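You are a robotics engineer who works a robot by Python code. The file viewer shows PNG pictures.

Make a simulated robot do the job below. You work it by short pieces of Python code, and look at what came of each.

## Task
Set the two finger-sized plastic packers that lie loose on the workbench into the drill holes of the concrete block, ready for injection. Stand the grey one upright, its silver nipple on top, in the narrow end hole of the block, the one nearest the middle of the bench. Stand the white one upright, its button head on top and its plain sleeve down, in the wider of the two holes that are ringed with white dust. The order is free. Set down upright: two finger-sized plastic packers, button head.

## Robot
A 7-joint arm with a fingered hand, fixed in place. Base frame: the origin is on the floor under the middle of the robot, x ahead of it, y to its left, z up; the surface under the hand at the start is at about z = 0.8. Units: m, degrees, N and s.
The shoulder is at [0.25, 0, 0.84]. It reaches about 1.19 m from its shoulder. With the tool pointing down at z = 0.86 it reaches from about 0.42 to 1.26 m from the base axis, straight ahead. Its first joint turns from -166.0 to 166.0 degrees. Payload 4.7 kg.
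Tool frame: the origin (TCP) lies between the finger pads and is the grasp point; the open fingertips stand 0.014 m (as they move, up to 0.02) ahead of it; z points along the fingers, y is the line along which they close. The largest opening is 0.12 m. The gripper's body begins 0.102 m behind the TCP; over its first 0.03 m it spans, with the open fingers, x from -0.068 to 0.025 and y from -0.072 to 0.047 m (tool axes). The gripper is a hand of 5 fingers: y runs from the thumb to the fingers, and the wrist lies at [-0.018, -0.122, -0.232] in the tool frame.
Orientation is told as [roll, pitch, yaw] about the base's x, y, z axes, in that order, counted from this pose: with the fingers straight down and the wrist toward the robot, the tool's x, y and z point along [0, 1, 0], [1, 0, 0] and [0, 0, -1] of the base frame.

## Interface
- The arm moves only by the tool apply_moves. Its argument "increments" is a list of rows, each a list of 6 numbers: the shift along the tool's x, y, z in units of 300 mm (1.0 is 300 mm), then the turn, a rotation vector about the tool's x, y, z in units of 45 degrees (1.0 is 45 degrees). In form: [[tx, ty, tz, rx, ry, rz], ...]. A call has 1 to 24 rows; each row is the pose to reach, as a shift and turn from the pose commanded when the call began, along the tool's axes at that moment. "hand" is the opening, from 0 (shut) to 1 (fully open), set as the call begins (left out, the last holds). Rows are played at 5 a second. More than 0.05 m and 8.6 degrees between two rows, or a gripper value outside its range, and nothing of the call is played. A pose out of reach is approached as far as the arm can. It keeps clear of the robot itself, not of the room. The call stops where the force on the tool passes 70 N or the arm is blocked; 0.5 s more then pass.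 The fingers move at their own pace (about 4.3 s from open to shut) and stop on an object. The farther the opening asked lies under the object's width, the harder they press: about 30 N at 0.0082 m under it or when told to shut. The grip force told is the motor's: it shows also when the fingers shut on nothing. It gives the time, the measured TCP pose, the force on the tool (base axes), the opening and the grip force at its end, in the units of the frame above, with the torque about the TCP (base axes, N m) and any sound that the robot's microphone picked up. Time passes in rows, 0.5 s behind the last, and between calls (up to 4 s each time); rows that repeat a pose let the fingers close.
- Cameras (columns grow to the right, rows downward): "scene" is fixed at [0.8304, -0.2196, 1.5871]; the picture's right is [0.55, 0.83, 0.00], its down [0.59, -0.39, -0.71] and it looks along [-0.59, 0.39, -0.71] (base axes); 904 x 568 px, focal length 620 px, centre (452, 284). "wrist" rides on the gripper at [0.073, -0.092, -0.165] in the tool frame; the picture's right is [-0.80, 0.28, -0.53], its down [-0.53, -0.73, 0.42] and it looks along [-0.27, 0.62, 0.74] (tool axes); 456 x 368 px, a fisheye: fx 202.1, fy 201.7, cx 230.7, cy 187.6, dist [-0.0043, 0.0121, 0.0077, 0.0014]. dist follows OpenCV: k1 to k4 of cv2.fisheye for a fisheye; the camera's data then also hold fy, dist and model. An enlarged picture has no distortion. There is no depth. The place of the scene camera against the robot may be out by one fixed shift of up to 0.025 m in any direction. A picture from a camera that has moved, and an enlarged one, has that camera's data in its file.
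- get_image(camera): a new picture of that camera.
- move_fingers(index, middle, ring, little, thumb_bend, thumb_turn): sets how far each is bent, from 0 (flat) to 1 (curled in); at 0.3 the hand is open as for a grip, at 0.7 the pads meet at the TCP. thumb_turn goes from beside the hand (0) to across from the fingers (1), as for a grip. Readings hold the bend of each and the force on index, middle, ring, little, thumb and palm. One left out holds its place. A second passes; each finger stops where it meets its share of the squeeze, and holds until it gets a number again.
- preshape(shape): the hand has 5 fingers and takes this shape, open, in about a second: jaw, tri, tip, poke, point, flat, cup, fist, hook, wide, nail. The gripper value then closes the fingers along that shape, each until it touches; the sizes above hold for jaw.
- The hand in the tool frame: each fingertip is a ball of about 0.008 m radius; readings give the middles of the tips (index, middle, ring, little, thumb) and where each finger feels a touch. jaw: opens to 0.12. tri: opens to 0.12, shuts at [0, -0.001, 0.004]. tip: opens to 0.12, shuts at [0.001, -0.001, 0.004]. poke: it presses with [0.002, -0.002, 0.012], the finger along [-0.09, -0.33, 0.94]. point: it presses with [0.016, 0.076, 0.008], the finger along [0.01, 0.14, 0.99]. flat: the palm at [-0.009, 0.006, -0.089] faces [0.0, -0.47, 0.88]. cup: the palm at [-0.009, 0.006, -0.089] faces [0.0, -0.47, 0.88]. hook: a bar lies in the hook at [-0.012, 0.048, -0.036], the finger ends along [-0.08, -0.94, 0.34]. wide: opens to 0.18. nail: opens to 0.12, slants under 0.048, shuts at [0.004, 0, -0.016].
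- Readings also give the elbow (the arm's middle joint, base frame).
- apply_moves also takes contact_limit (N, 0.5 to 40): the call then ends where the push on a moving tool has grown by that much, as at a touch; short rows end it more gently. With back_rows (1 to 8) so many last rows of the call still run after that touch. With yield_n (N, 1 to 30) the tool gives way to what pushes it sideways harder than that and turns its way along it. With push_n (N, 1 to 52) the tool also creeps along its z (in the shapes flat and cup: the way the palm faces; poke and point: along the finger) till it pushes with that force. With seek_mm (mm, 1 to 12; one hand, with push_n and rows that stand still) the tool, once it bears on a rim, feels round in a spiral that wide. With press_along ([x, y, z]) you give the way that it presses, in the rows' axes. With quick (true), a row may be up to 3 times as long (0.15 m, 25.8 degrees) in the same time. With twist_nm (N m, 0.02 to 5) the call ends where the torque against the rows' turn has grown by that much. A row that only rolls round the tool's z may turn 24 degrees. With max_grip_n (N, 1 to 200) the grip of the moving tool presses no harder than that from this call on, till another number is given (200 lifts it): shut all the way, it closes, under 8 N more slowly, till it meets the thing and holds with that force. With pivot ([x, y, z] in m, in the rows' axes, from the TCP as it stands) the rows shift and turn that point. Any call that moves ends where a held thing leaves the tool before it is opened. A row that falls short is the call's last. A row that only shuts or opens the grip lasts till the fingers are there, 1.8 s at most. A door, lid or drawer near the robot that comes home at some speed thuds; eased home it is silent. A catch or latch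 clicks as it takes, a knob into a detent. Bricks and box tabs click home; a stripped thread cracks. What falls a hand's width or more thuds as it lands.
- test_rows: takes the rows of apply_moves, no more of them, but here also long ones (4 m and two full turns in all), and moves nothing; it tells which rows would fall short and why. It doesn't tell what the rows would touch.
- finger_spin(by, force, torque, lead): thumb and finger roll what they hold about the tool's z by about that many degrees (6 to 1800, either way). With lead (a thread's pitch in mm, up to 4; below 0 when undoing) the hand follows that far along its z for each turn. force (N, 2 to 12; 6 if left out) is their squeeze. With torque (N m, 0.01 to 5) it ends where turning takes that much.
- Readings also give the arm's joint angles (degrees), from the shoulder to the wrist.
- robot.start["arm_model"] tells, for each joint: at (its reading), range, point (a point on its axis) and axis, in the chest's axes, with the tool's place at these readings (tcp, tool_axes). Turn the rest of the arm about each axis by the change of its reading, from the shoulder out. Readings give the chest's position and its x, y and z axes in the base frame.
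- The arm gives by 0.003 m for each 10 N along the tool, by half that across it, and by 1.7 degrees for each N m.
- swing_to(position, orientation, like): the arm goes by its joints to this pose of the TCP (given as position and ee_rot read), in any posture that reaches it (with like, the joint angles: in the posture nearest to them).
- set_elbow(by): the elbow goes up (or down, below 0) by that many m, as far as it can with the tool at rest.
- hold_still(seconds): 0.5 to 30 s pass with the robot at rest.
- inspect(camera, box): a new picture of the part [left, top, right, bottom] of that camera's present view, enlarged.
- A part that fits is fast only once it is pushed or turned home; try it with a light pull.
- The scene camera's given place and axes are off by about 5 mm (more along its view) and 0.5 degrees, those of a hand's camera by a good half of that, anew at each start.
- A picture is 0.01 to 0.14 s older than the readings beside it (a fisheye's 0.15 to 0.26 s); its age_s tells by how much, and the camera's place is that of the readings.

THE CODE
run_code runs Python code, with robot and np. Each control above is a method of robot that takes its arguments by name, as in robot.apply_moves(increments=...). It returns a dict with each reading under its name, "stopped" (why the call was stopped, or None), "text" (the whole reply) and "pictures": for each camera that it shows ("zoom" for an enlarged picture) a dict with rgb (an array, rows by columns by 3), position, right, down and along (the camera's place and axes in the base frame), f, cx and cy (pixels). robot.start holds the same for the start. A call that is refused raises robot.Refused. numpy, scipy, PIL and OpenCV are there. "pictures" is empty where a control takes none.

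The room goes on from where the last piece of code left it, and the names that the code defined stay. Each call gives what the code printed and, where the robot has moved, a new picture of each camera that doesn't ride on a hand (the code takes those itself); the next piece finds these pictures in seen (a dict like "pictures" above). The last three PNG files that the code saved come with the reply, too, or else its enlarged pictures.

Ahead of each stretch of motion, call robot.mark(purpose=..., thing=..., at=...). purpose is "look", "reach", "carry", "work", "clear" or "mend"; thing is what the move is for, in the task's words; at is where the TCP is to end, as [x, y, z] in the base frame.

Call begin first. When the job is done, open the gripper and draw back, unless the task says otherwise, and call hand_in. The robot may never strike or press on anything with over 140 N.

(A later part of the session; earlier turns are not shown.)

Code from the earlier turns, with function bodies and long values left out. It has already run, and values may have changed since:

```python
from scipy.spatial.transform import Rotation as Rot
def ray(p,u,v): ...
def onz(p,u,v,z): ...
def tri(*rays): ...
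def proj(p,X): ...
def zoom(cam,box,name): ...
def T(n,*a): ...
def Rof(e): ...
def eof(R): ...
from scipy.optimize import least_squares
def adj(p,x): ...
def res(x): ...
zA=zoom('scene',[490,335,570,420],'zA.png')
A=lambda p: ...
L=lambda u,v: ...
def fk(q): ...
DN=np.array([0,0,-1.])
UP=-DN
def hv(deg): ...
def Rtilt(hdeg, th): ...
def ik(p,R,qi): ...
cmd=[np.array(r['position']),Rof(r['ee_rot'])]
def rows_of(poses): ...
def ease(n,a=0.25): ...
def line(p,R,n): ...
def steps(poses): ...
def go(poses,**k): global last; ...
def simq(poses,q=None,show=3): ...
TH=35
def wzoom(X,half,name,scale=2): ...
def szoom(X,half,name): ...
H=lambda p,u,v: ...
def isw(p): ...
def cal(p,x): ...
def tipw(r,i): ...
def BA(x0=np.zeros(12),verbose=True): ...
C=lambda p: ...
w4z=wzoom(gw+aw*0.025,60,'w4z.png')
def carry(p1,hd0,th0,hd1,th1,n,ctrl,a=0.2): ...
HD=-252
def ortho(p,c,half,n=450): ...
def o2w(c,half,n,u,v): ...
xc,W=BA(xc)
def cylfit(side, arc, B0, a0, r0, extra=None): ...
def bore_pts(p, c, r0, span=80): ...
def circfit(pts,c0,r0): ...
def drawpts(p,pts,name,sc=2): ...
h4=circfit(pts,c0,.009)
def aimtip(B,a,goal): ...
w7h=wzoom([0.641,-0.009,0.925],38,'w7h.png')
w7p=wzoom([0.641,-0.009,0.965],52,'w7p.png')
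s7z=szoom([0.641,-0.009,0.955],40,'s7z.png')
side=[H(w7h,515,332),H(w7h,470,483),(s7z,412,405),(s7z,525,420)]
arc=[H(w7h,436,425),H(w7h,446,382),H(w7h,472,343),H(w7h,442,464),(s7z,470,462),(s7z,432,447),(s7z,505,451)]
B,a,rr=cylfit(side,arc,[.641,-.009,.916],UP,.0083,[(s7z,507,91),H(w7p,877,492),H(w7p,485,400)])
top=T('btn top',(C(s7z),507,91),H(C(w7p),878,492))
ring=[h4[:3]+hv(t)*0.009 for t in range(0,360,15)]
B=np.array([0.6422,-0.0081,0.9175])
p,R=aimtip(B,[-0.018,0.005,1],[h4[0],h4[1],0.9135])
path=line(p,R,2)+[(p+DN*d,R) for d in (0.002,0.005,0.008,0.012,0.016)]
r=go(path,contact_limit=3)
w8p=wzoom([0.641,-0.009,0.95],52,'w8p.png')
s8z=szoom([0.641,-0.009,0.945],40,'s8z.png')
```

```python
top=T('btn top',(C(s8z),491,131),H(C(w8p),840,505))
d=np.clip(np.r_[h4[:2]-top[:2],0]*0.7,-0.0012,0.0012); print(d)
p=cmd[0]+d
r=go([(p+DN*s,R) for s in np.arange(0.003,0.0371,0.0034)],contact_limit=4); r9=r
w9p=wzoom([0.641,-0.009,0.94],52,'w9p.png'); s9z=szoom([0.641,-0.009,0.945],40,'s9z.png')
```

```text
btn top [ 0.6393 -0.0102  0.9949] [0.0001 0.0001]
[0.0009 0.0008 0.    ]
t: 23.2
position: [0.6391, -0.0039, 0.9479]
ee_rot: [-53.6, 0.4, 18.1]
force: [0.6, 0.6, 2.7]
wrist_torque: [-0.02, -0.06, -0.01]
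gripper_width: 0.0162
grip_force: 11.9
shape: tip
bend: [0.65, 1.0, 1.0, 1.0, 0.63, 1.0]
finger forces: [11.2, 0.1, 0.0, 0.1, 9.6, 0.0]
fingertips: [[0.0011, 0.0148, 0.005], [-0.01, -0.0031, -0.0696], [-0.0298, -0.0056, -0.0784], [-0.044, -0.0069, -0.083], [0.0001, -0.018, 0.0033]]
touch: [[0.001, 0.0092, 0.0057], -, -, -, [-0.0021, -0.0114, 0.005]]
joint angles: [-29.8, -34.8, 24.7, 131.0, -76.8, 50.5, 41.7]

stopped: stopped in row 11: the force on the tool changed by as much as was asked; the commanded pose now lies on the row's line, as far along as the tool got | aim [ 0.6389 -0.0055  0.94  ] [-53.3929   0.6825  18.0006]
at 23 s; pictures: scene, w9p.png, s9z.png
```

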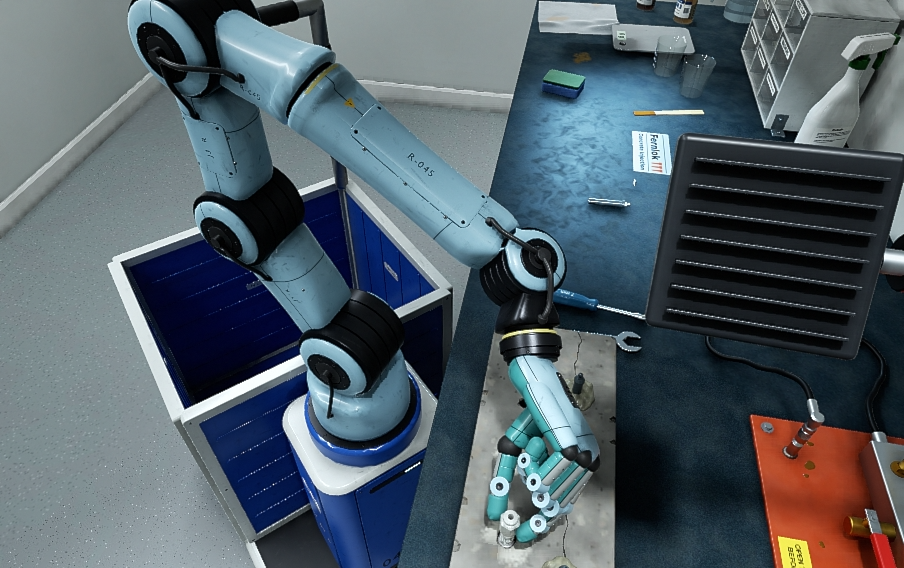

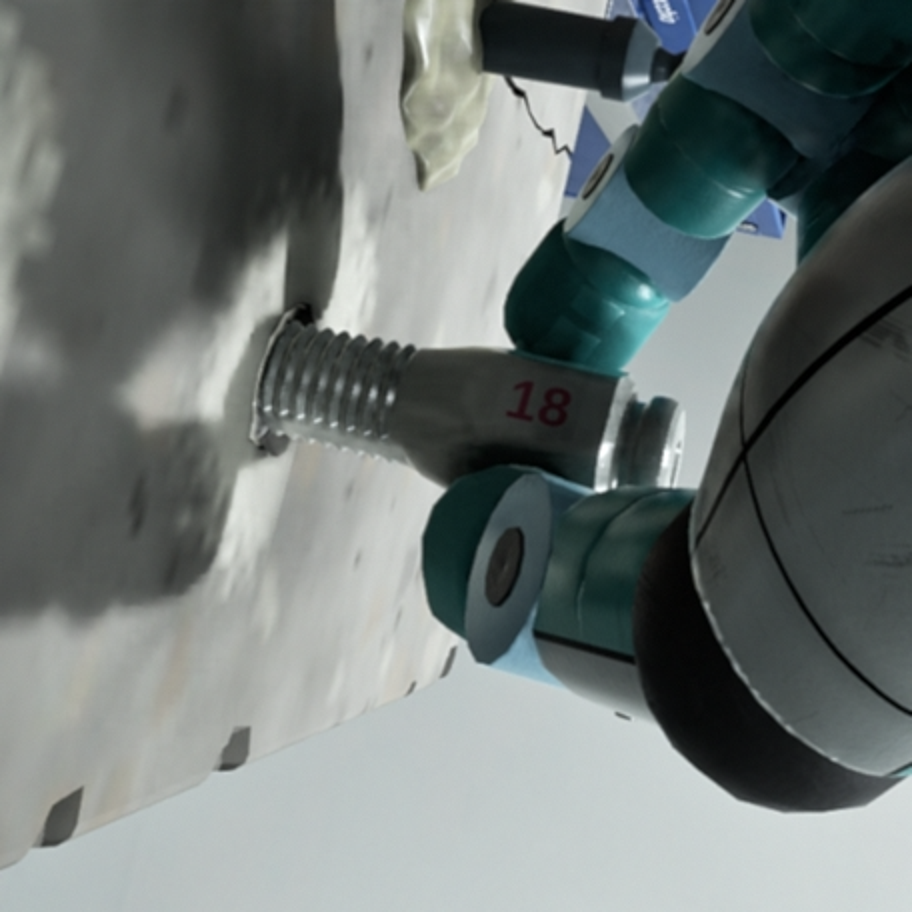

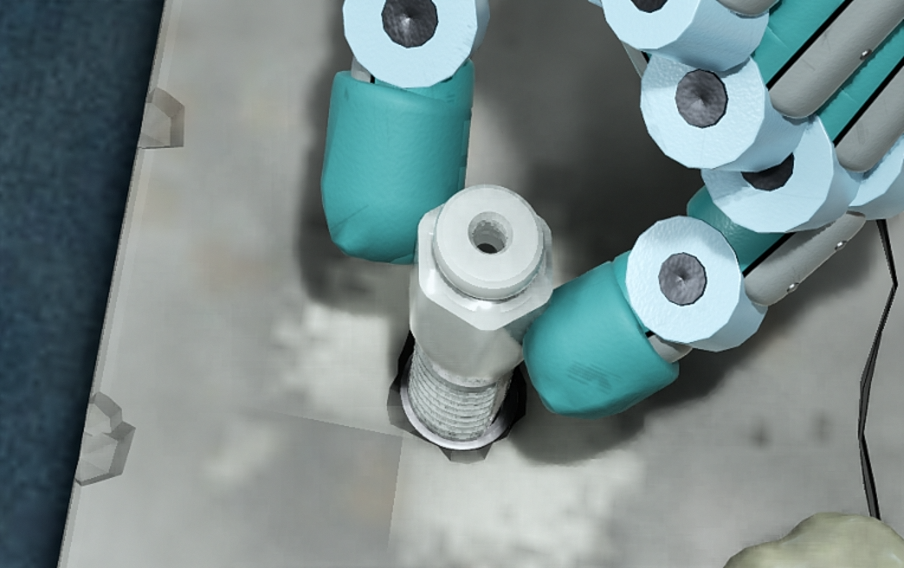

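```python
top9=T('btn top',(C(s9z),490,232),H(C(w9p),678,455))
cmd[:]=[np.array([p[0],p[1],r['position'][2]]),R]
robot.mark(purpose='work',thing='white packer',at=list(map(float,cmd[0]+DN*0.003)))
p=cmd[0].copy()
r=go([(p+DN*s,R) for s in (0.0015,0.003,0.004,0.005)],contact_limit=6); r10=r
w10p=wzoom([0.641,-0.009,0.94],52,'w10p.png'); s10z=szoom([0.641,-0.009,0.945],40,'s10z.png')
```

```text
btn top [ 0.6407 -0.009   0.9641] [0.0004 0.0004]
t: 24.7
position: [0.6388, -0.0035, 0.9488]
ee_rot: [-53.6, 0.4, 18.1]
force: [0.7, -0.7, 5.1]
wrist_torque: [-0.01, -0.05, -0.02]
gripper_width: 0.0153
grip_force: 12.6
shape: tip
bend: [0.65, 1.0, 1.0, 1.0, 0.64, 1.0]
finger forces: [10.8, 0.0, 0.0, 0.0, 9.0, 0.1]
fingertips: [[0.0011, 0.0148, 0.005], [-0.01, -0.0031, -0.0696], [-0.0298, -0.0056, -0.0784], [-0.044, -0.0069, -0.083], [0.0001, -0.018, 0.0033]]
touch: [[0.0006, 0.0097, 0.0054], -, -, -, [-0.0003, -0.0118, 0.004]]
joint angles: [-30.0, -34.8, 24.8, 131.0, -76.8, 50.7, 41.7]

stopped: stopped in row 4: the force on the tool changed by as much as was asked; the commanded pose now lies on the row's line, as far along as the tool got | aim [ 0.6389 -0.0055  0.9429] [-53.3929   0.6825  18.0006]
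at 25 s; pictures: scene, w10p.png, s10z.png
```

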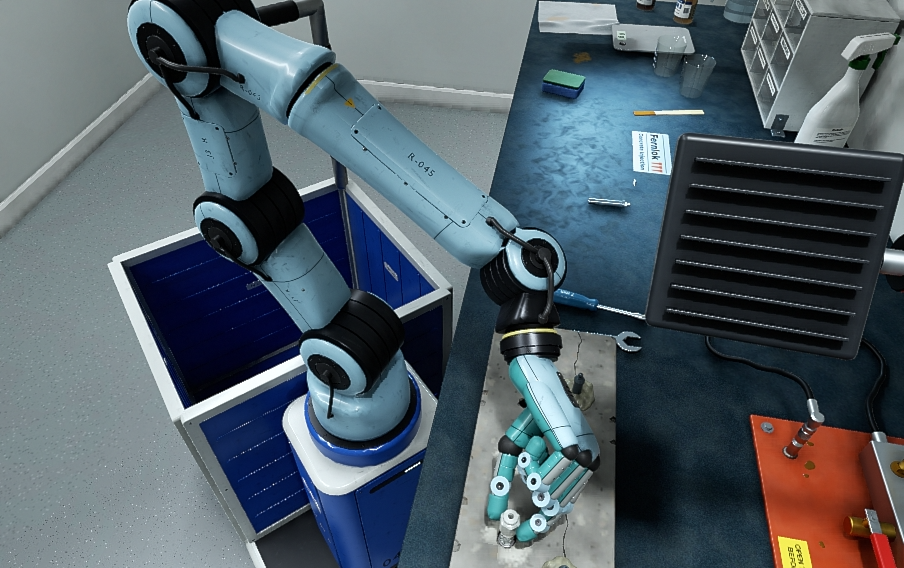

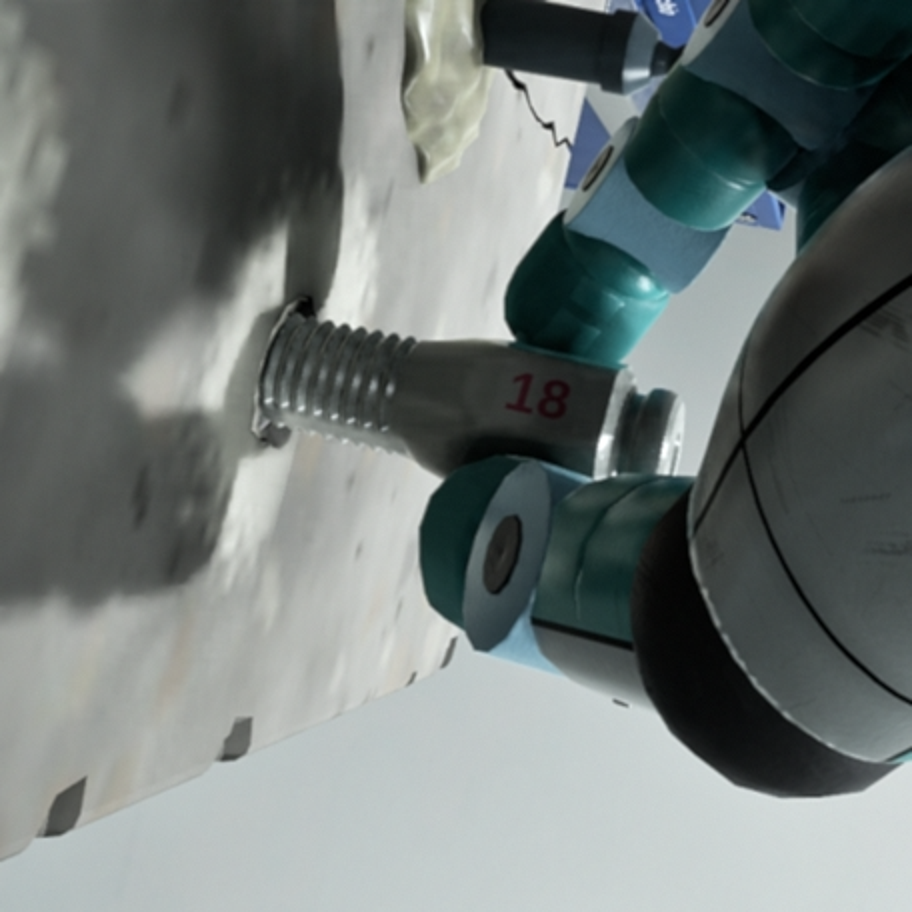

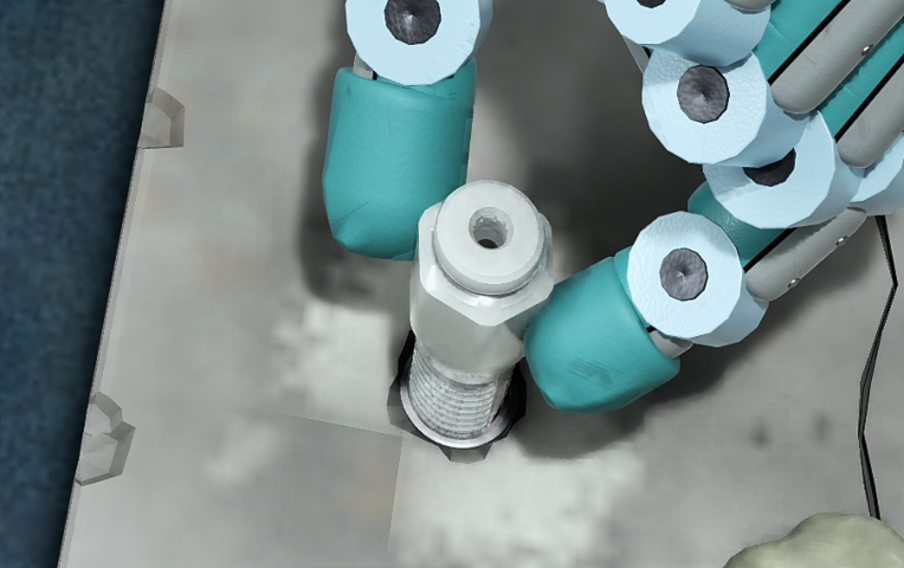

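```python
cmd[:]=[np.array([p[0],p[1],0.948]),R]
robot.mark(purpose='clear',thing='white packer',at=list(map(float,cmd[0]-R[:,2]*0.04+UP*0.02)))
r=go([(cmd[0]+UP*0.0007,R)]*2,hand=0.28)
s11z=szoom([0.641,-0.009,0.945],40,'s11z.png')
ag=W['gend']-W['gball'];ag/=np.linalg.norm(ag); print(ag,np.degrees(np.arctan2(ag[1],ag[0])))
def off(s):
    o,d=ray(C(s[0]),*s[1:]); n=np.cross(ag,d); n/=np.linalg.norm(n); X,_=tri((o,d),(W['gend'],ag)); return round((o-W['gend'])@n,4),round(-(X-W['gend'])@ag,4)
for s in [H(w4z,225,612),H(w4z,200,701),H(w4z,650,679),H(w4z,635,782),H(w4z,680,672),H(w4z,660,802),H(w4z,637,745),H(w4z,680,750)]: print(off(s))
c1=onz(C(zA),453,152,0.909); pts=bore_pts(zA,c1,.006,100)
def circ2(pts,c0,r0):
    s=least_squares(lambda x:[(np.linalg.norm(onz(C(s[0]),*s[1:],c0[2])[:2]-x[:2])-x[2])*1000 for s in pts],np.r_[c0[:2],r0],x_scale=.001,loss='soft_l1',f_scale=.2); return s.x
h1=circ2(pts,c1,.006); print(h1); drawpts(zA,pts,'d1.png',1)
```

```text
t: 27.1
position: [0.6389, -0.0035, 0.9486]
ee_rot: [-53.6, 0.4, 18.1]
force: [0.2, 0.2, 0.3]
wrist_torque: [-0.01, -0.01, 0.03]
gripper_width: 0.0327
grip_force: 0.0
shape: tip
bend: [0.57, 0.93, 0.95, 0.96, 0.58, 1.0]
finger forces: [0.1, 0.1, 0.0, 0.0, 0.0, 0.0]
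fingertips: [[-0.0001, 0.0257, 0.0047], [-0.0099, -0.0042, -0.0563], [-0.029, -0.0083, -0.0667], [-0.0433, -0.0101, -0.0738], [-0.0008, -0.0274, 0.0028]]
joint angles: [-29.9, -34.8, 24.8, 131.0, -76.7, 50.6, 41.7]

stopped: None | aim [ 0.6389 -0.0055  0.9487] [-53.3929   0.6825  18.0006]
[-0.7002 -0.7128 -0.0401] -134.4861913645354
(np.float64(-0.0074), np.float64(0.0013))
(np.float64(0.0046), np.float64(0.0014))
(np.float64(-0.0079), np.float64(0.0638))
(np.float64(0.0049), np.float64(0.0639))
(np.float64(-0.0094), np.float64(0.0677))
(np.float64(0.0067), np.float64(0.0676))
(np.float64(0.0004), np.float64(0.0634))
(np.float64(0.0001), np.float64(0.0692))
[0.4642 0.1657 0.0065]
at 27 s; pictures: scene, s11z.png, d1.png
```

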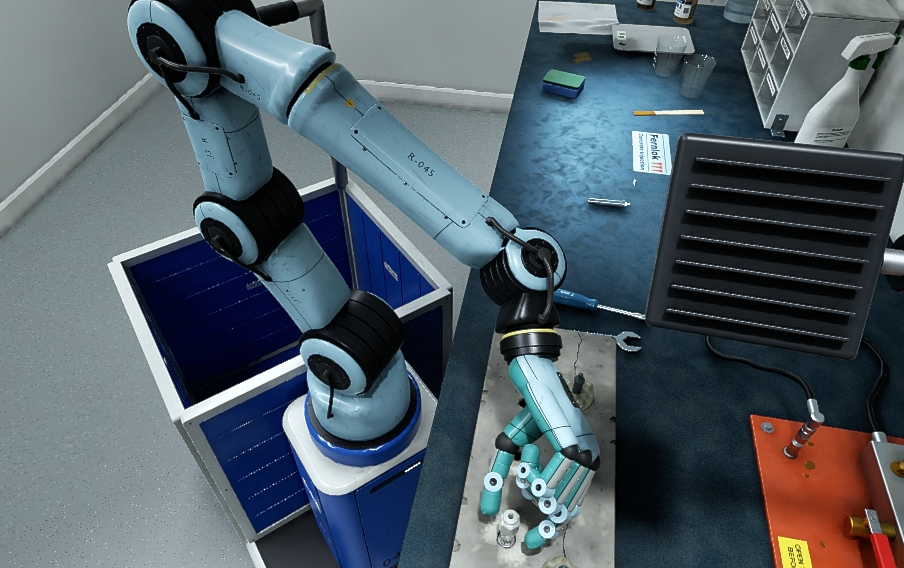

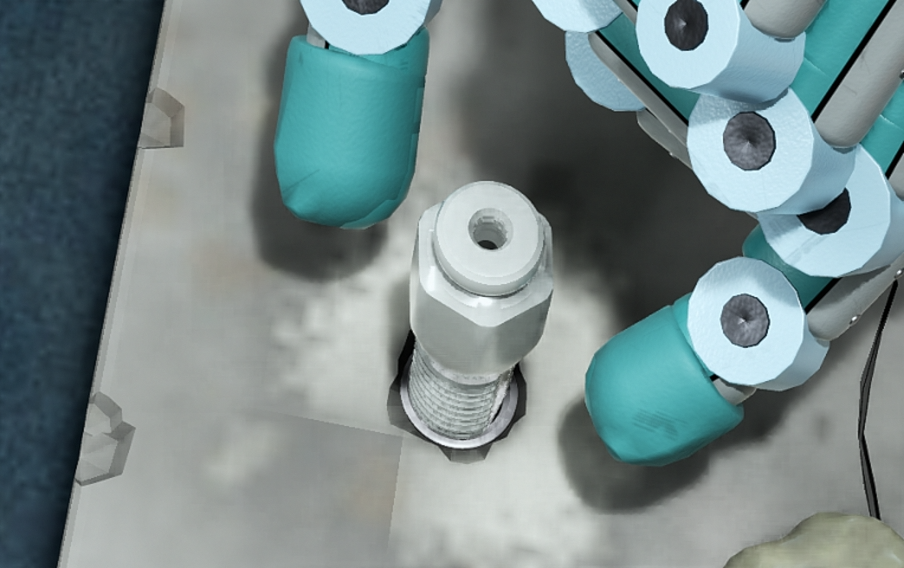

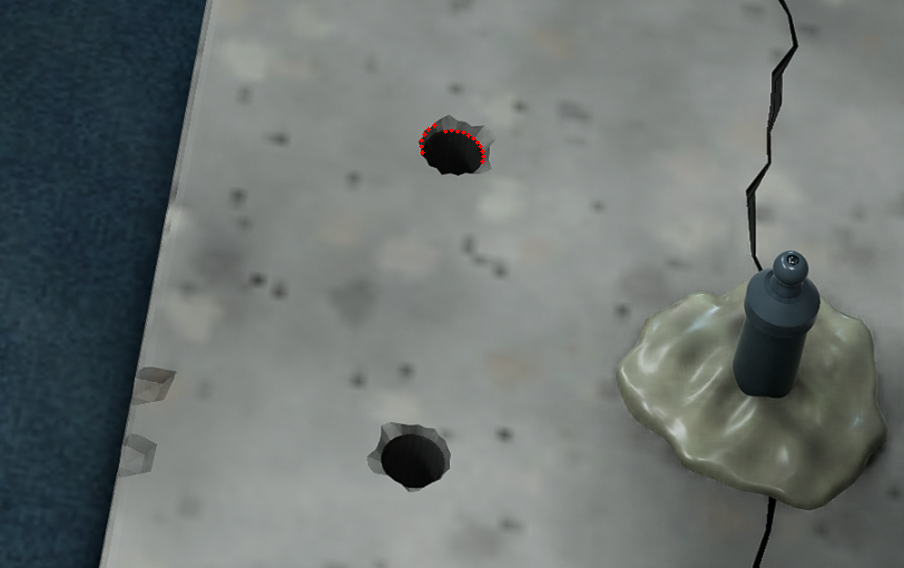

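```python
HG=-134.5
Rg=Rtilt(HG,TH)
gg=W['gend']-ag*0.0575; print(gg)
tg=gg-Rg@np.array([0.0,-0.002,0.0055]); tg[2]=0.8143; print(tg)
r=go(line(cmd[0]-R[:,2]*0.025+UP*0.035,R,3))
path=carry(tg+UP*0.03,HD,TH-90,HG,TH,24,[[0.53,0.17,1.12],[0.23,0.58,1.03]],a=0.17)
print(steps(path)); simq(path,show=3); t=robot.test_rows(increments=rows_of(path))['text']; print(t)
if t.startswith('every') and steps(path)[0]<0.05:
    robot.mark(purpose='reach',thing='grey packer',at=list(map(float,tg)))
    r=go(path,hand=0.21); r12=r
    w12z=wzoom(gg+ag*0.015,55,'w12z.png'); s12z=szoom(gg,40,'s12z.png')
    print(tipw(r,0),tipw(r,4),proj(C(w12z),W['gend'])*2,proj(C(w12z),gg)*2)
```

```text
[0.2043 0.6157 0.8074]
[0.2051 0.6194 0.8143]
t: 28.3
position: [0.6325, 0.0145, 0.9978]
ee_rot: [-53.6, 0.4, 18.1]
force: [-1.2, 0.6, -0.7]
wrist_torque: [-0.01, 0.03, -0.01]
gripper_width: 0.0327
grip_force: 0.1
shape: tip
bend: [0.57, 0.93, 0.95, 0.96, 0.58, 1.0]
finger forces: [0.0, 0.1, 0.1, 0.0, 0.0, 0.0]
fingertips: [[-0.0001, 0.0257, 0.0047], [-0.0099, -0.0042, -0.0563], [-0.029, -0.0083, -0.0667], [-0.0433, -0.0101, -0.0738], [-0.0002, -0.0263, 0.0035]]
joint angles: [-34.3, -34.4, 20.5, 127.9, -70.6, 56.2, 34.7]

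stopped: None | aim [0.6328 0.0137 0.9986] [-53.3929   0.6825  18.0006]
(np.float64(0.03895974064488371), np.float64(7.0063467222950795))
0 [-35. -35.  19. 128. -68.  56.  32.] 0.0 tcp [0.628 0.021 1.004] wrist [0.46 0.14 1.16] elb [ 0.11 -0.09  1.28]
3 [-44. -39.  14. 127. -54.  54.  20.] 0.0 tcp [0.582 0.089 1.037] wrist [0.4  0.15 1.22] elb [ 0.09 -0.15  1.27]
6 [-56. -40.  10. 125. -36.  52.  11.] 0.0 tcp [0.515 0.184 1.053] wrist [0.36 0.16 1.26] elb [ 0.11 -0.2   1.26]
9 [-63. -37.   9. 122. -17.  47.  -2.] 0.0 tcp [0.448 0.279 1.051] wrist [0.35 0.19 1.28] elb [ 0.15 -0.2   1.27]
12 [-66. -30.  11. 118.   8.  43. -22.] 0.0 tcp [0.381 0.373 1.033] wrist [0.36 0.25 1.27] elb [ 0.19 -0.15  1.29]
15 [-69. -19.  15. 111.  32.  46. -44.] 0.0 tcp [0.315 0.464 1.001] wrist [0.38 0.35 1.23] elb [ 0.23 -0.05  1.32]
18 [-73.  -3.  19. 100.  47.  56. -60.] 0.0 tcp [0.254 0.549 0.949] wrist [0.39 0.48 1.16] elb [0.28 0.09 1.31]
21 [-77.  15.  20.  87.  52.  69. -68.] 0.0 tcp [0.211 0.61  0.873] wrist [0.4  0.61 1.06] elb [0.3  0.23 1.25]
23 [-77.  20.  20.  84.  52.  73. -70.] 0.0 tcp [0.205 0.619 0.844] wrist [0.4  0.64 1.02] elb [0.31 0.26 1.23]
every row is in reach
fingertips at the last pose, as now bent (base frame): [[0.184, 0.636, 0.838], [0.236, 0.646, 0.883], [0.254, 0.658, 0.88], [0.266, 0.668, 0.879], [0.222, 0.6, 0.84]]
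t: 33.5
position: [0.2052, 0.6197, 0.8423]
ee_rot: [34.9, 0.2, 135.5]
force: [-0.2, -0.2, -0.4]
wrist_torque: [-0.01, -0.01, 0.01]
gripper_width: 0.0219
grip_force: 0.0
shape: tip
bend: [0.6, 0.93, 0.95, 0.96, 0.63, 1.0]
finger forces: [0.1, 0.1, 0.0, 0.1, 0.0, 0.0]
fingertips: [[0.0002, 0.0213, 0.0052], [-0.0092, -0.0053, -0.0562], [-0.0299, -0.0079, -0.0664], [-0.0427, -0.0096, -0.0728], [-0.0002, -0.0217, 0.0043]]
joint angles: [-77.3, 19.7, 20.9, 83.1, 52.0, 72.4, -70.2]

stopped: None | aim [0.2051 0.6194 0.8443] [ 35.    0.  135.5]
[0.1878 0.6324 0.8381] [0.2191 0.6028 0.8387] [261.708  330.5829] [590.0595 409.5946]
at 33 s; pictures: scene, w12z.png, s12z.png
```

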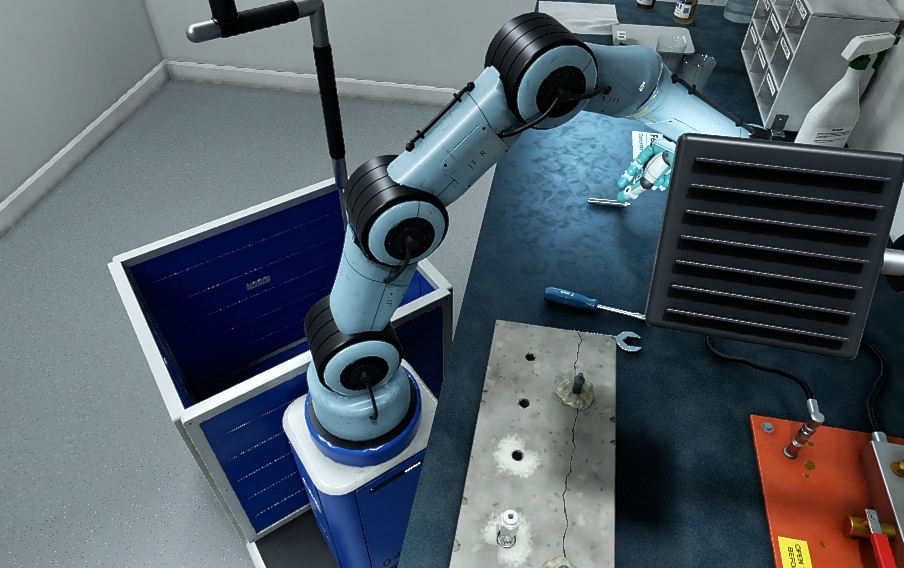

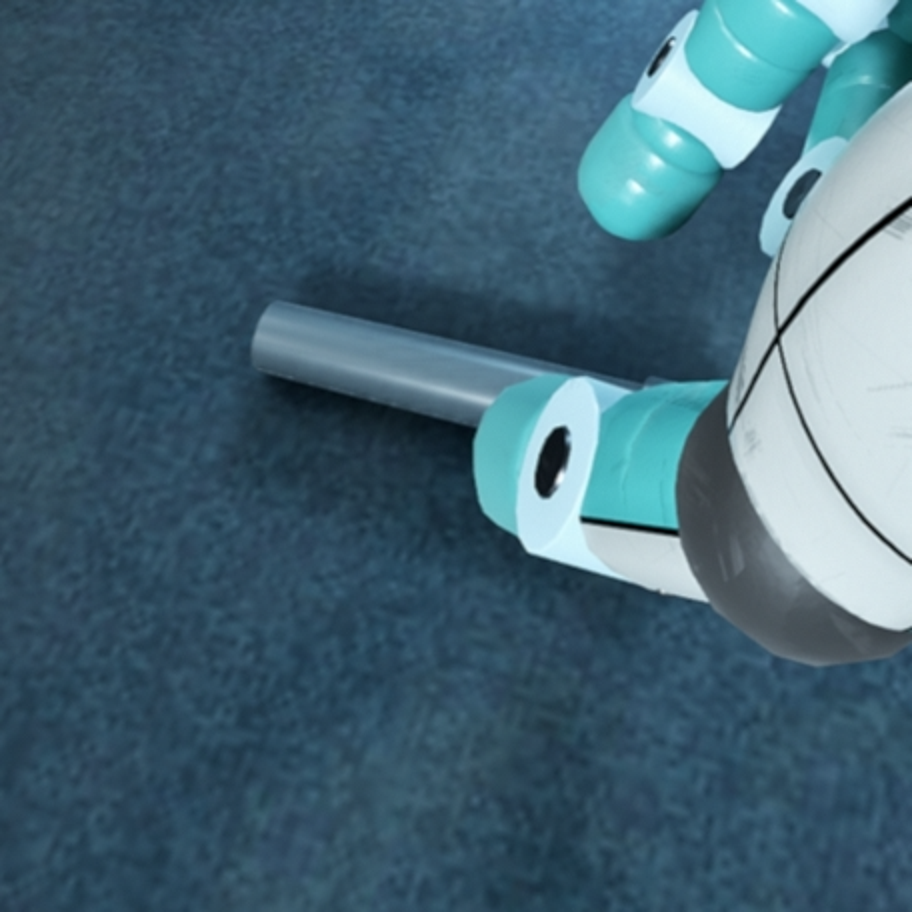

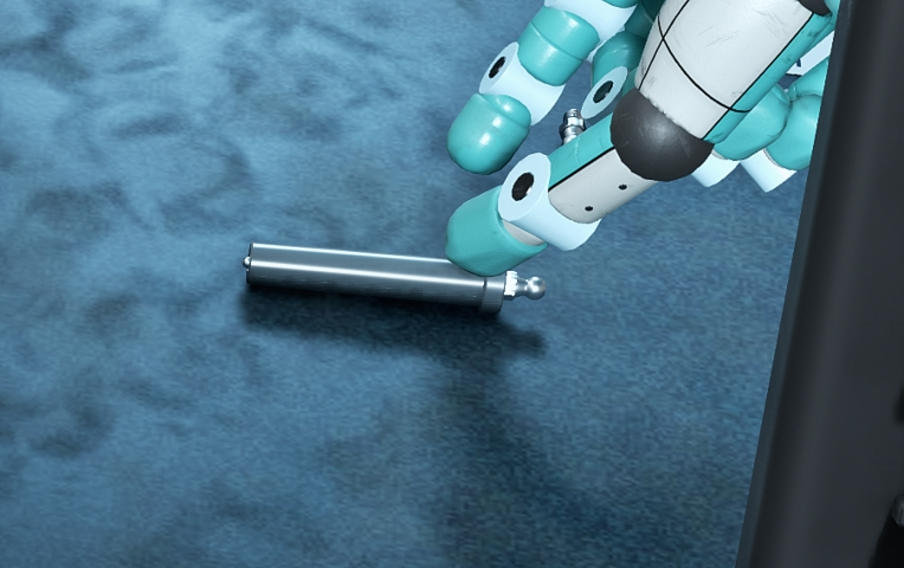

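```python
tg2=tg-Rg[:,1]*0.001; tg2[2]=0.8143
r=go(line(tg2,Rg,5),contact_limit=4); r13=r
w13z=wzoom(gg+ag*0.015,55,'w13z.png'); s13z=szoom(gg,40,'s13z.png')
print(tipw(r,0),tipw(r,4),proj(C(w13z),W['gend'])*2,proj(C(w13z),gg)*2)
```

```text
t: 35.1
position: [0.2056, 0.6193, 0.8153]
ee_rot: [34.9, 0.1, 135.4]
force: [1.4, 0.6, 4.1]
wrist_torque: [-0.06, -0.03, 0.01]
gripper_width: 0.0219
grip_force: 0.1
shape: tip
bend: [0.6, 0.93, 0.95, 0.96, 0.63, 1.0]
finger forces: [0.9, 0.0, 0.0, 0.1, 3.0, 0.0]
fingertips: [[0.0002, 0.0213, 0.0052], [-0.0092, -0.0053, -0.0562], [-0.0299, -0.0079, -0.0664], [-0.0427, -0.0096, -0.0728], [0.0014, -0.022, 0.004]]
touch: [[-0.0061, 0.0219, 0.0144], -, -, -, [-0.0056, -0.025, 0.0139]]
joint angles: [-77.1, 20.4, 22.3, 83.7, 52.8, 70.7, -72.7]

stopped: None | aim [0.2058 0.6187 0.8143] [ 35.    0.  135.5]
[0.1882 0.632  0.8111] [0.2189 0.6014 0.8129] [238.3224 344.9038] [608.5769 426.956 ]
at 35 s; pictures: scene, w13z.png, s13z.png
```

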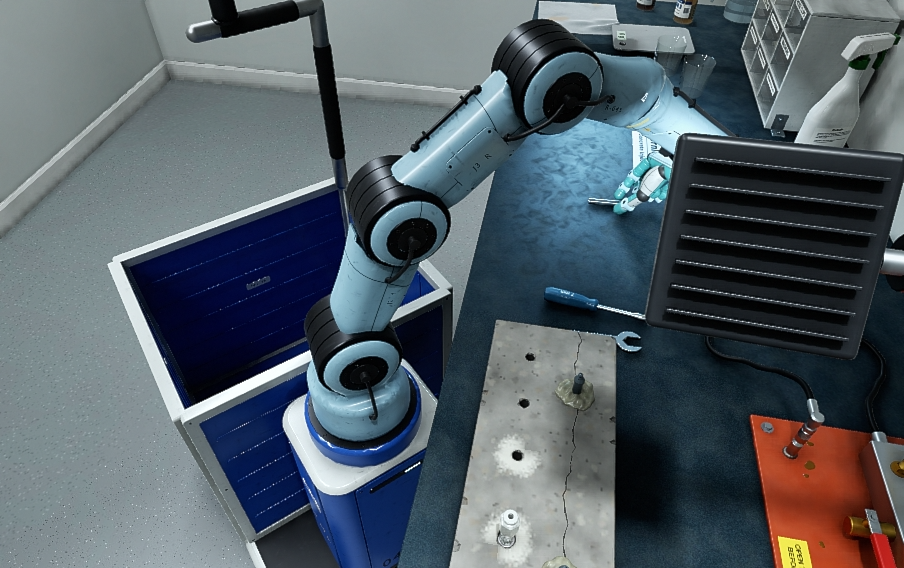

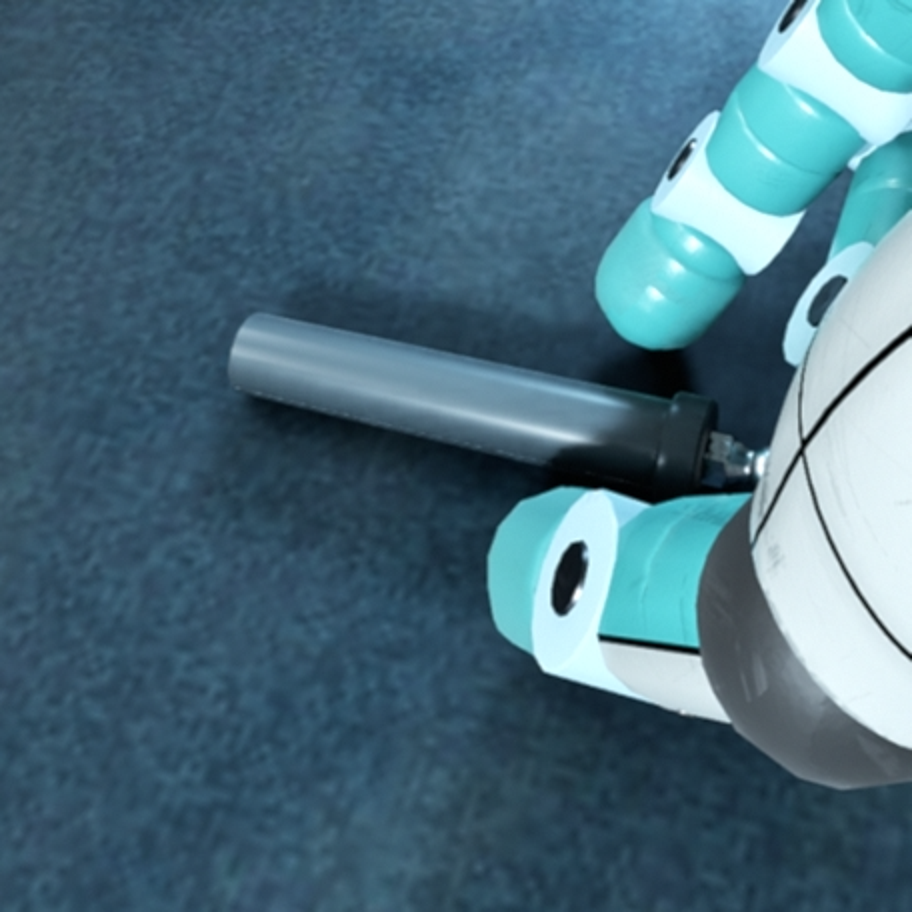

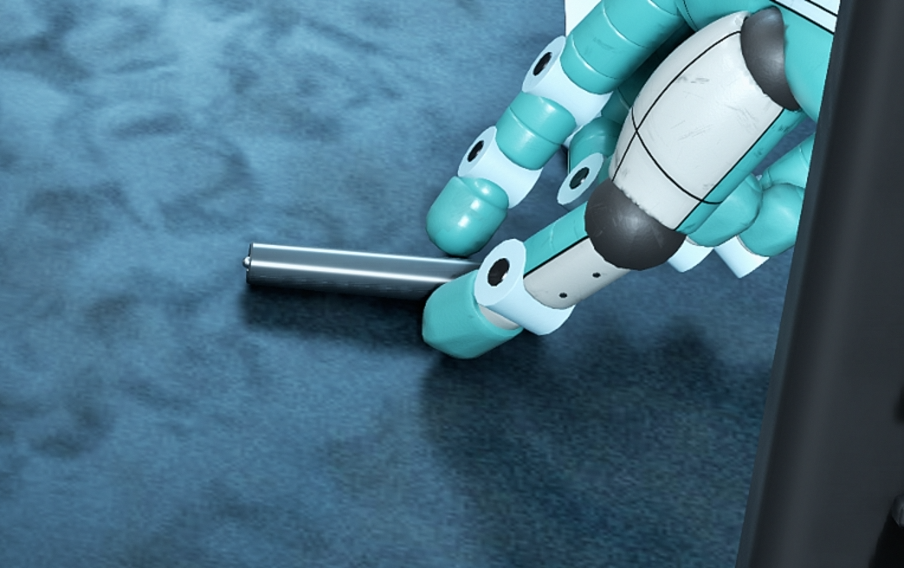

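```python
p=cmd[0]+UP*0.0004
r=go([(p,Rg)]*3,hand=0.0,max_grip_n=10); r14=r
w14z=wzoom(gg+ag*0.015,55,'w14z.png'); s14z=szoom(gg,40,'s14z.png')
print(tipw(r,0),tipw(r,4))
```

```text
t: 37.1
position: [0.2054, 0.6184, 0.8145]
ee_rot: [34.9, 0.1, 135.4]
force: [1.5, 0.0, 3.6]
mean force: [0.32, 0.08, 2.83]
wrist_torque: [-0.03, 0.0, 0.01]
gripper_width: 0.0083
grip_force: 10.1
shape: tip
bend: [0.68, 1.0, 1.0, 1.0, 0.67, 1.0]
finger forces: [8.4, 0.0, 0.1, 0.0, 10.7, 0.0]
fingertips: [[0.0016, 0.0109, 0.004], [-0.0102, -0.0034, -0.0679], [-0.0298, -0.0075, -0.0776], [-0.0444, -0.0069, -0.0833], [0.0021, -0.0132, 0.0031]]
touch: [[0.0017, 0.0048, 0.0055], -, -, -, [-0.0011, -0.0076, 0.0063]]
joint angles: [-77.1, 20.4, 22.4, 83.8, 52.8, 70.6, -72.8]

stopped: None | aim [0.2058 0.6187 0.8147] [ 35.    0.  135.5]
[0.1951 0.6235 0.8121] [0.2123 0.6066 0.8132]
at 37 s; pictures: scene, w14z.png, s14z.png
```

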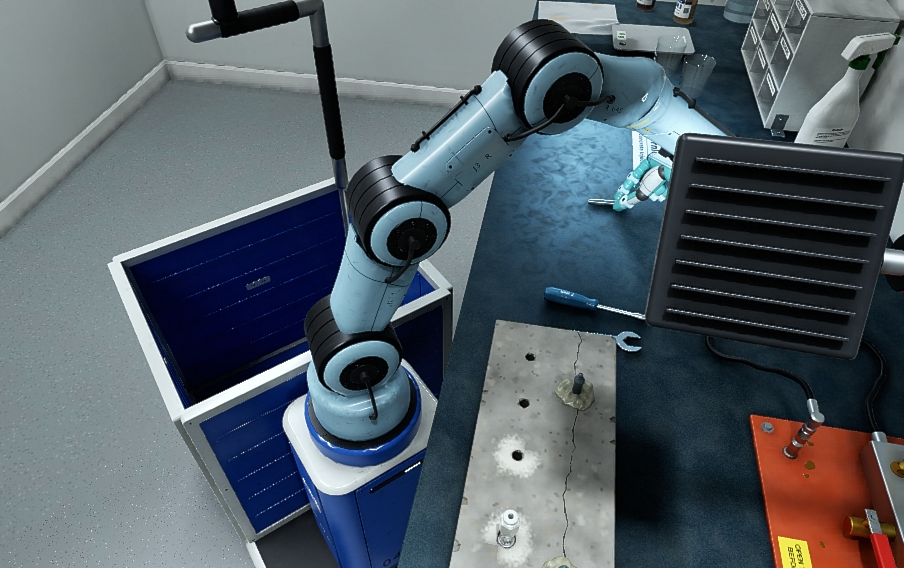

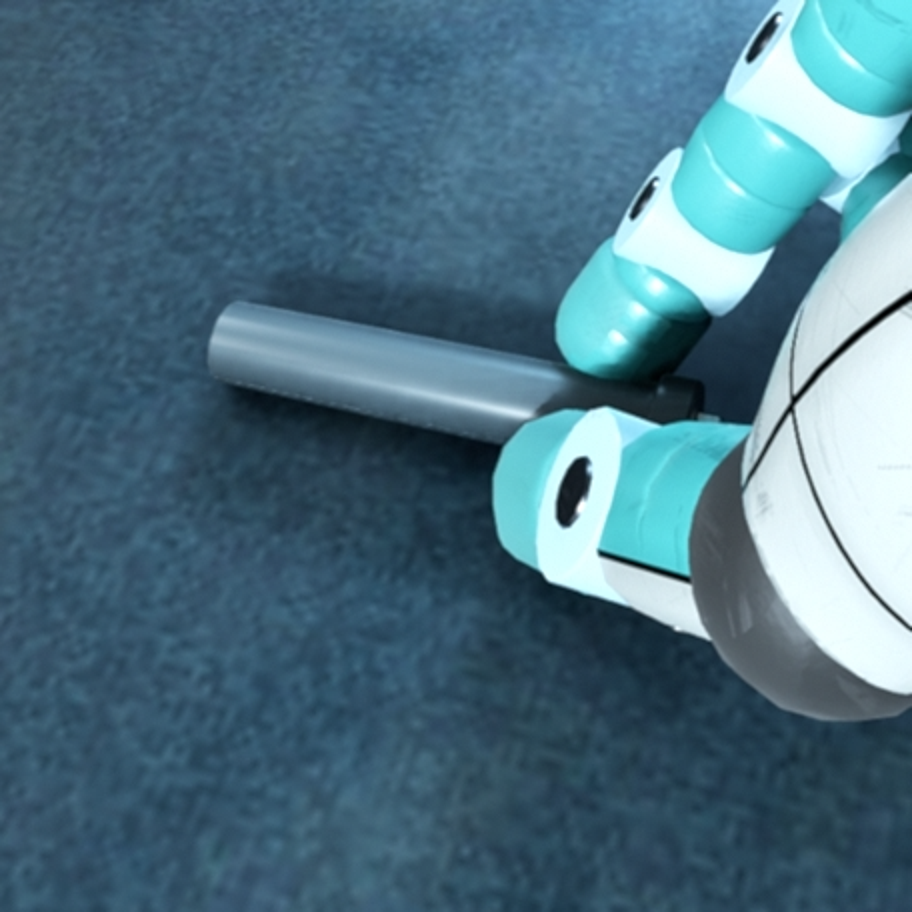

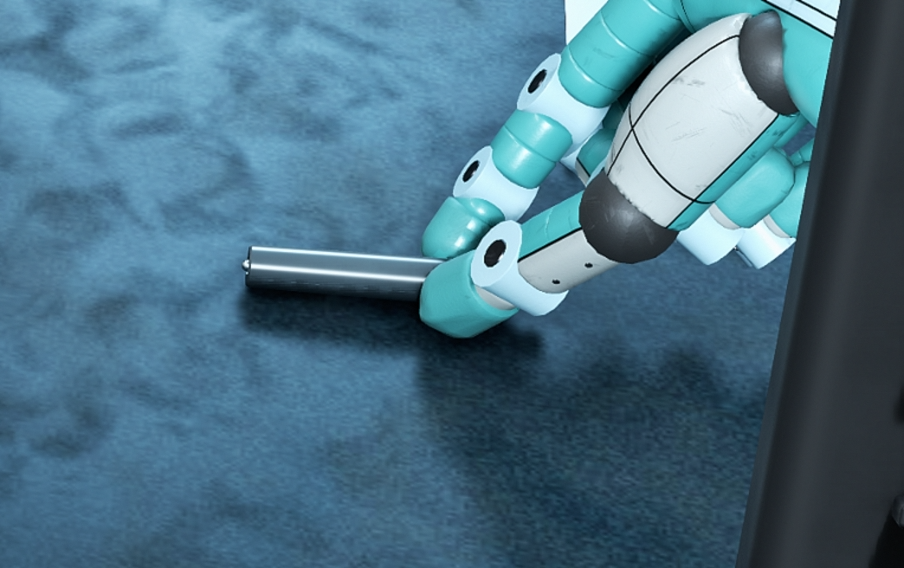

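```python
robot.mark(purpose='carry',thing='grey packer',at=[0.464,0.171,0.93])
r=go(line(cmd[0]+UP*0.04,Rg,5)); r15=r
w15z=wzoom(gg+ag*0.015+UP*.04,55,'w15z.png'); s15z=szoom(gg+UP*.04,40,'s15z.png')
for hd in (-255,-270):
    path=carry([0.466,0.171,0.99],HG,TH,hd,TH-88,22,[[0.23,0.59,0.99],[0.44,0.22,1.07]])
    print(steps(path)); simq(path+[(np.array([0.466,0.171,0.925]),path[-1][1])]); print(robot.test_rows(increments=rows_of(path+[(np.array([0.466,0.171,0.925]),path[-1][1])]))['text'])
```

```text
t: 38.6
position: [0.2059, 0.6191, 0.8522]
ee_rot: [34.9, 0.1, 135.4]
force: [1.2, -0.5, 0.1]
wrist_torque: [0.01, 0.0, 0.01]
gripper_width: 0.0062
grip_force: 4.2
shape: tip
bend: [0.67, 0.99, 1.0, 1.0, 0.68, 1.0]
finger forces: [3.6, 0.1, 0.1, 0.0, 3.8, 0.0]
fingertips: [[0.0017, 0.0109, 0.0053], [-0.0099, -0.0042, -0.067], [-0.0298, -0.0059, -0.0767], [-0.0426, -0.0074, -0.0829], [0.0018, -0.0145, 0.0034]]
touch: [[-0.0006, 0.0052, 0.0053], -, -, -, [0.0006, -0.0069, 0.0062]]
joint angles: [-77.1, 19.0, 20.7, 83.0, 51.8, 72.9, -69.6]

stopped: None | aim [0.2058 0.6187 0.8547] [ 35.    0.  135.5]
(np.float64(0.030721260206860487), np.float64(7.920059911739148))
0 [-77.  17.  21.  84.  52.  72. -69.] 0.0 tcp [0.207 0.617 0.862] wrist [0.4  0.63 1.05] elb [0.31 0.25 1.24]
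3 [-76.   3.  21.  95.  50.  58. -63.] 0.0 tcp [0.229 0.583 0.914] wrist [0.39 0.53 1.12] elb [0.29 0.14 1.29]
6 [-76. -14.  18. 109.  35.  41. -43.] 0.0 tcp [0.27  0.515 0.961] wrist [0.35 0.41 1.19] elb [0.25 0.   1.32]
9 [-82. -25.  15. 117.  -6.  37.   2.] 0.0 tcp [0.314 0.44  0.992] wrist [0.3  0.32 1.22] elb [ 0.24 -0.1   1.31]
12 [-90. -31.  15. 119. -38.  55.  37.] 0.0 tcp [0.358 0.362 1.012] wrist [0.25 0.28 1.24] elb [ 0.25 -0.15  1.29]
15 [-92. -31.  16. 120. -49.  76.  51.] 0.0 tcp [0.404 0.282 1.022] wrist [0.24 0.28 1.23] elb [ 0.26 -0.15  1.29]
18 [-86. -29.  17. 122. -54.  90.  55.] 0.0 tcp [0.448 0.204 1.013] wrist [0.27 0.29 1.19] elb [ 0.24 -0.12  1.3 ]
21 [-80. -26.  20. 123. -55.  94.  59.] 0.0 tcp [0.466 0.171 0.99 ] wrist [0.3  0.31 1.14] elb [ 0.24 -0.09  1.3 ]
22 [-80. -25.  25. 127. -54.  89.  66.] 0.0 tcp [0.466 0.171 0.925] wrist [0.3  0.31 1.08] elb [ 0.24 -0.06  1.3 ]
every row is in reach
fingertips at the last pose, as now bent (base frame): [[0.478, 0.171, 0.921], [0.451, 0.217, 0.973], [0.449, 0.211, 0.994], [0.449, 0.209, 1.009], [0.453, 0.165, 0.921]]
(np.float64(0.030721260206860487), np.float64(8.575784858091351))
0 [-77.  17.  21.  84.  52.  72. -69.] 0.0 tcp [0.207 0.617 0.862] wrist [0.4  0.63 1.05] elb [0.31 0.25 1.24]
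3 [-76.   2.  21.  96.  50.  56. -62.] 0.0 tcp [0.229 0.583 0.914] wrist [0.38 0.53 1.12] elb [0.29 0.14 1.29]
6 [-77. -14.  17. 110.  32.  38. -36.] 0.0 tcp [0.27  0.515 0.961] wrist [0.34 0.4  1.19] elb [ 0.25 -0.01  1.32]
9 [-84. -25.  15. 117. -15.  38.  17.] 0.0 tcp [0.314 0.44  0.992] wrist [0.28 0.32 1.22] elb [ 0.24 -0.1   1.31]
12 [-92. -29.  15. 117. -41.  61.  48.] 0.0 tcp [0.358 0.362 1.012] wrist [0.24 0.3  1.24] elb [ 0.26 -0.13  1.3 ]
15 [-92. -27.  15. 117. -48.  83.  59.] 0.0 tcp [0.404 0.282 1.022] wrist [0.24 0.31 1.23] elb [ 0.25 -0.12  1.3 ]
18 [-82. -23.  17. 118. -50.  97.  62.] 0.0 tcp [0.448 0.204 1.013] wrist [0.3  0.33 1.19] elb [ 0.24 -0.08  1.31]
21 [-75. -20.  19. 119. -49. 100.  65.] 0.0 tcp [0.466 0.171 0.99 ] wrist [0.34 0.35 1.14] elb [ 0.24 -0.04  1.31]
22 [-75. -18.  24. 122. -48.  94.  72.] 0.0 tcp [0.466 0.171 0.925] wrist [0.34 0.35 1.08] elb [ 0.25 -0.01  1.31]
every row is in reach
fingertips at the last pose, as now bent (base frame): [[0.477, 0.168, 0.921], [0.463, 0.219, 0.973], [0.46, 0.214, 0.994], [0.459, 0.212, 1.009], [0.452, 0.169, 0.921]]
at 39 s; pictures: scene, w15z.png, s15z.png
```

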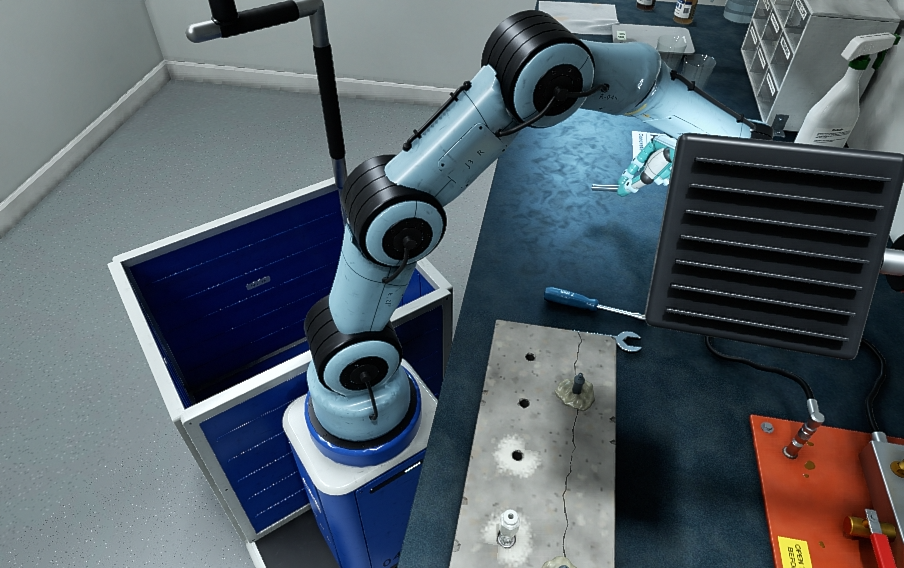

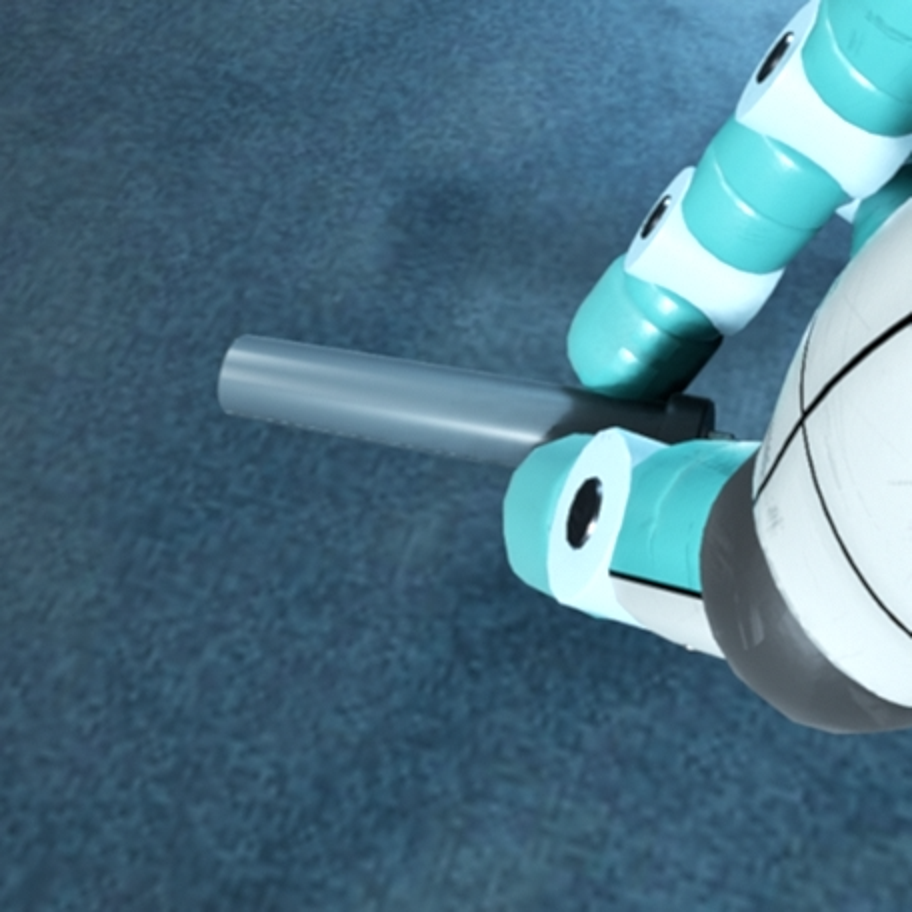

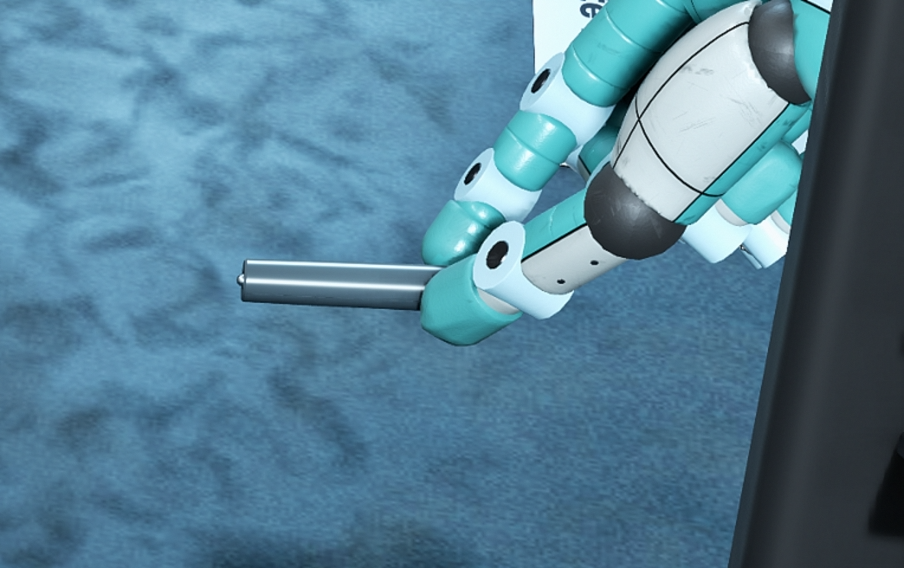

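```python
HD2=-252
path=carry([0.466,0.171,0.992],HG,TH,HD2,TH-88,22,[[0.23,0.59,0.99],[0.44,0.22,1.07]])
r=go(path); r16=r
w16p=wzoom([0.464,0.166,0.955],52,'w16p.png'); w16h=wzoom([0.464,0.166,0.925],34,'w16h.png'); s16z=szoom([0.464,0.166,0.96],36,'s16z.png')
```

```text
t: 43.6
position: [0.466, 0.171, 0.9907]
ee_rot: [-53.0, -0.1, 18.0]
force: [-0.6, -0.8, 0.6]
wrist_torque: [-0.01, -0.03, 0.0]
gripper_width: 0.0088
grip_force: 4.4
shape: tip
bend: [0.68, 1.0, 1.0, 1.0, 0.67, 1.0]
finger forces: [3.2, 0.0, 0.0, 0.1, 3.5, 0.0]
fingertips: [[0.001, 0.0109, 0.0042], [-0.0097, -0.0031, -0.0693], [-0.0297, -0.0056, -0.0766], [-0.044, -0.0077, -0.0823], [0.002, -0.0141, 0.004]]
touch: [[-0.0001, 0.0042, 0.0064], -, -, -, [0.0001, -0.0069, 0.0054]]
joint angles: [-81.5, -26.9, 19.1, 125.0, -55.7, 92.9, 57.6]

stopped: None | aim [0.466 0.171 0.992] [-53.   0.  18.]
at 44 s; pictures: scene, w16p.png, w16h.png, s16z.png
```

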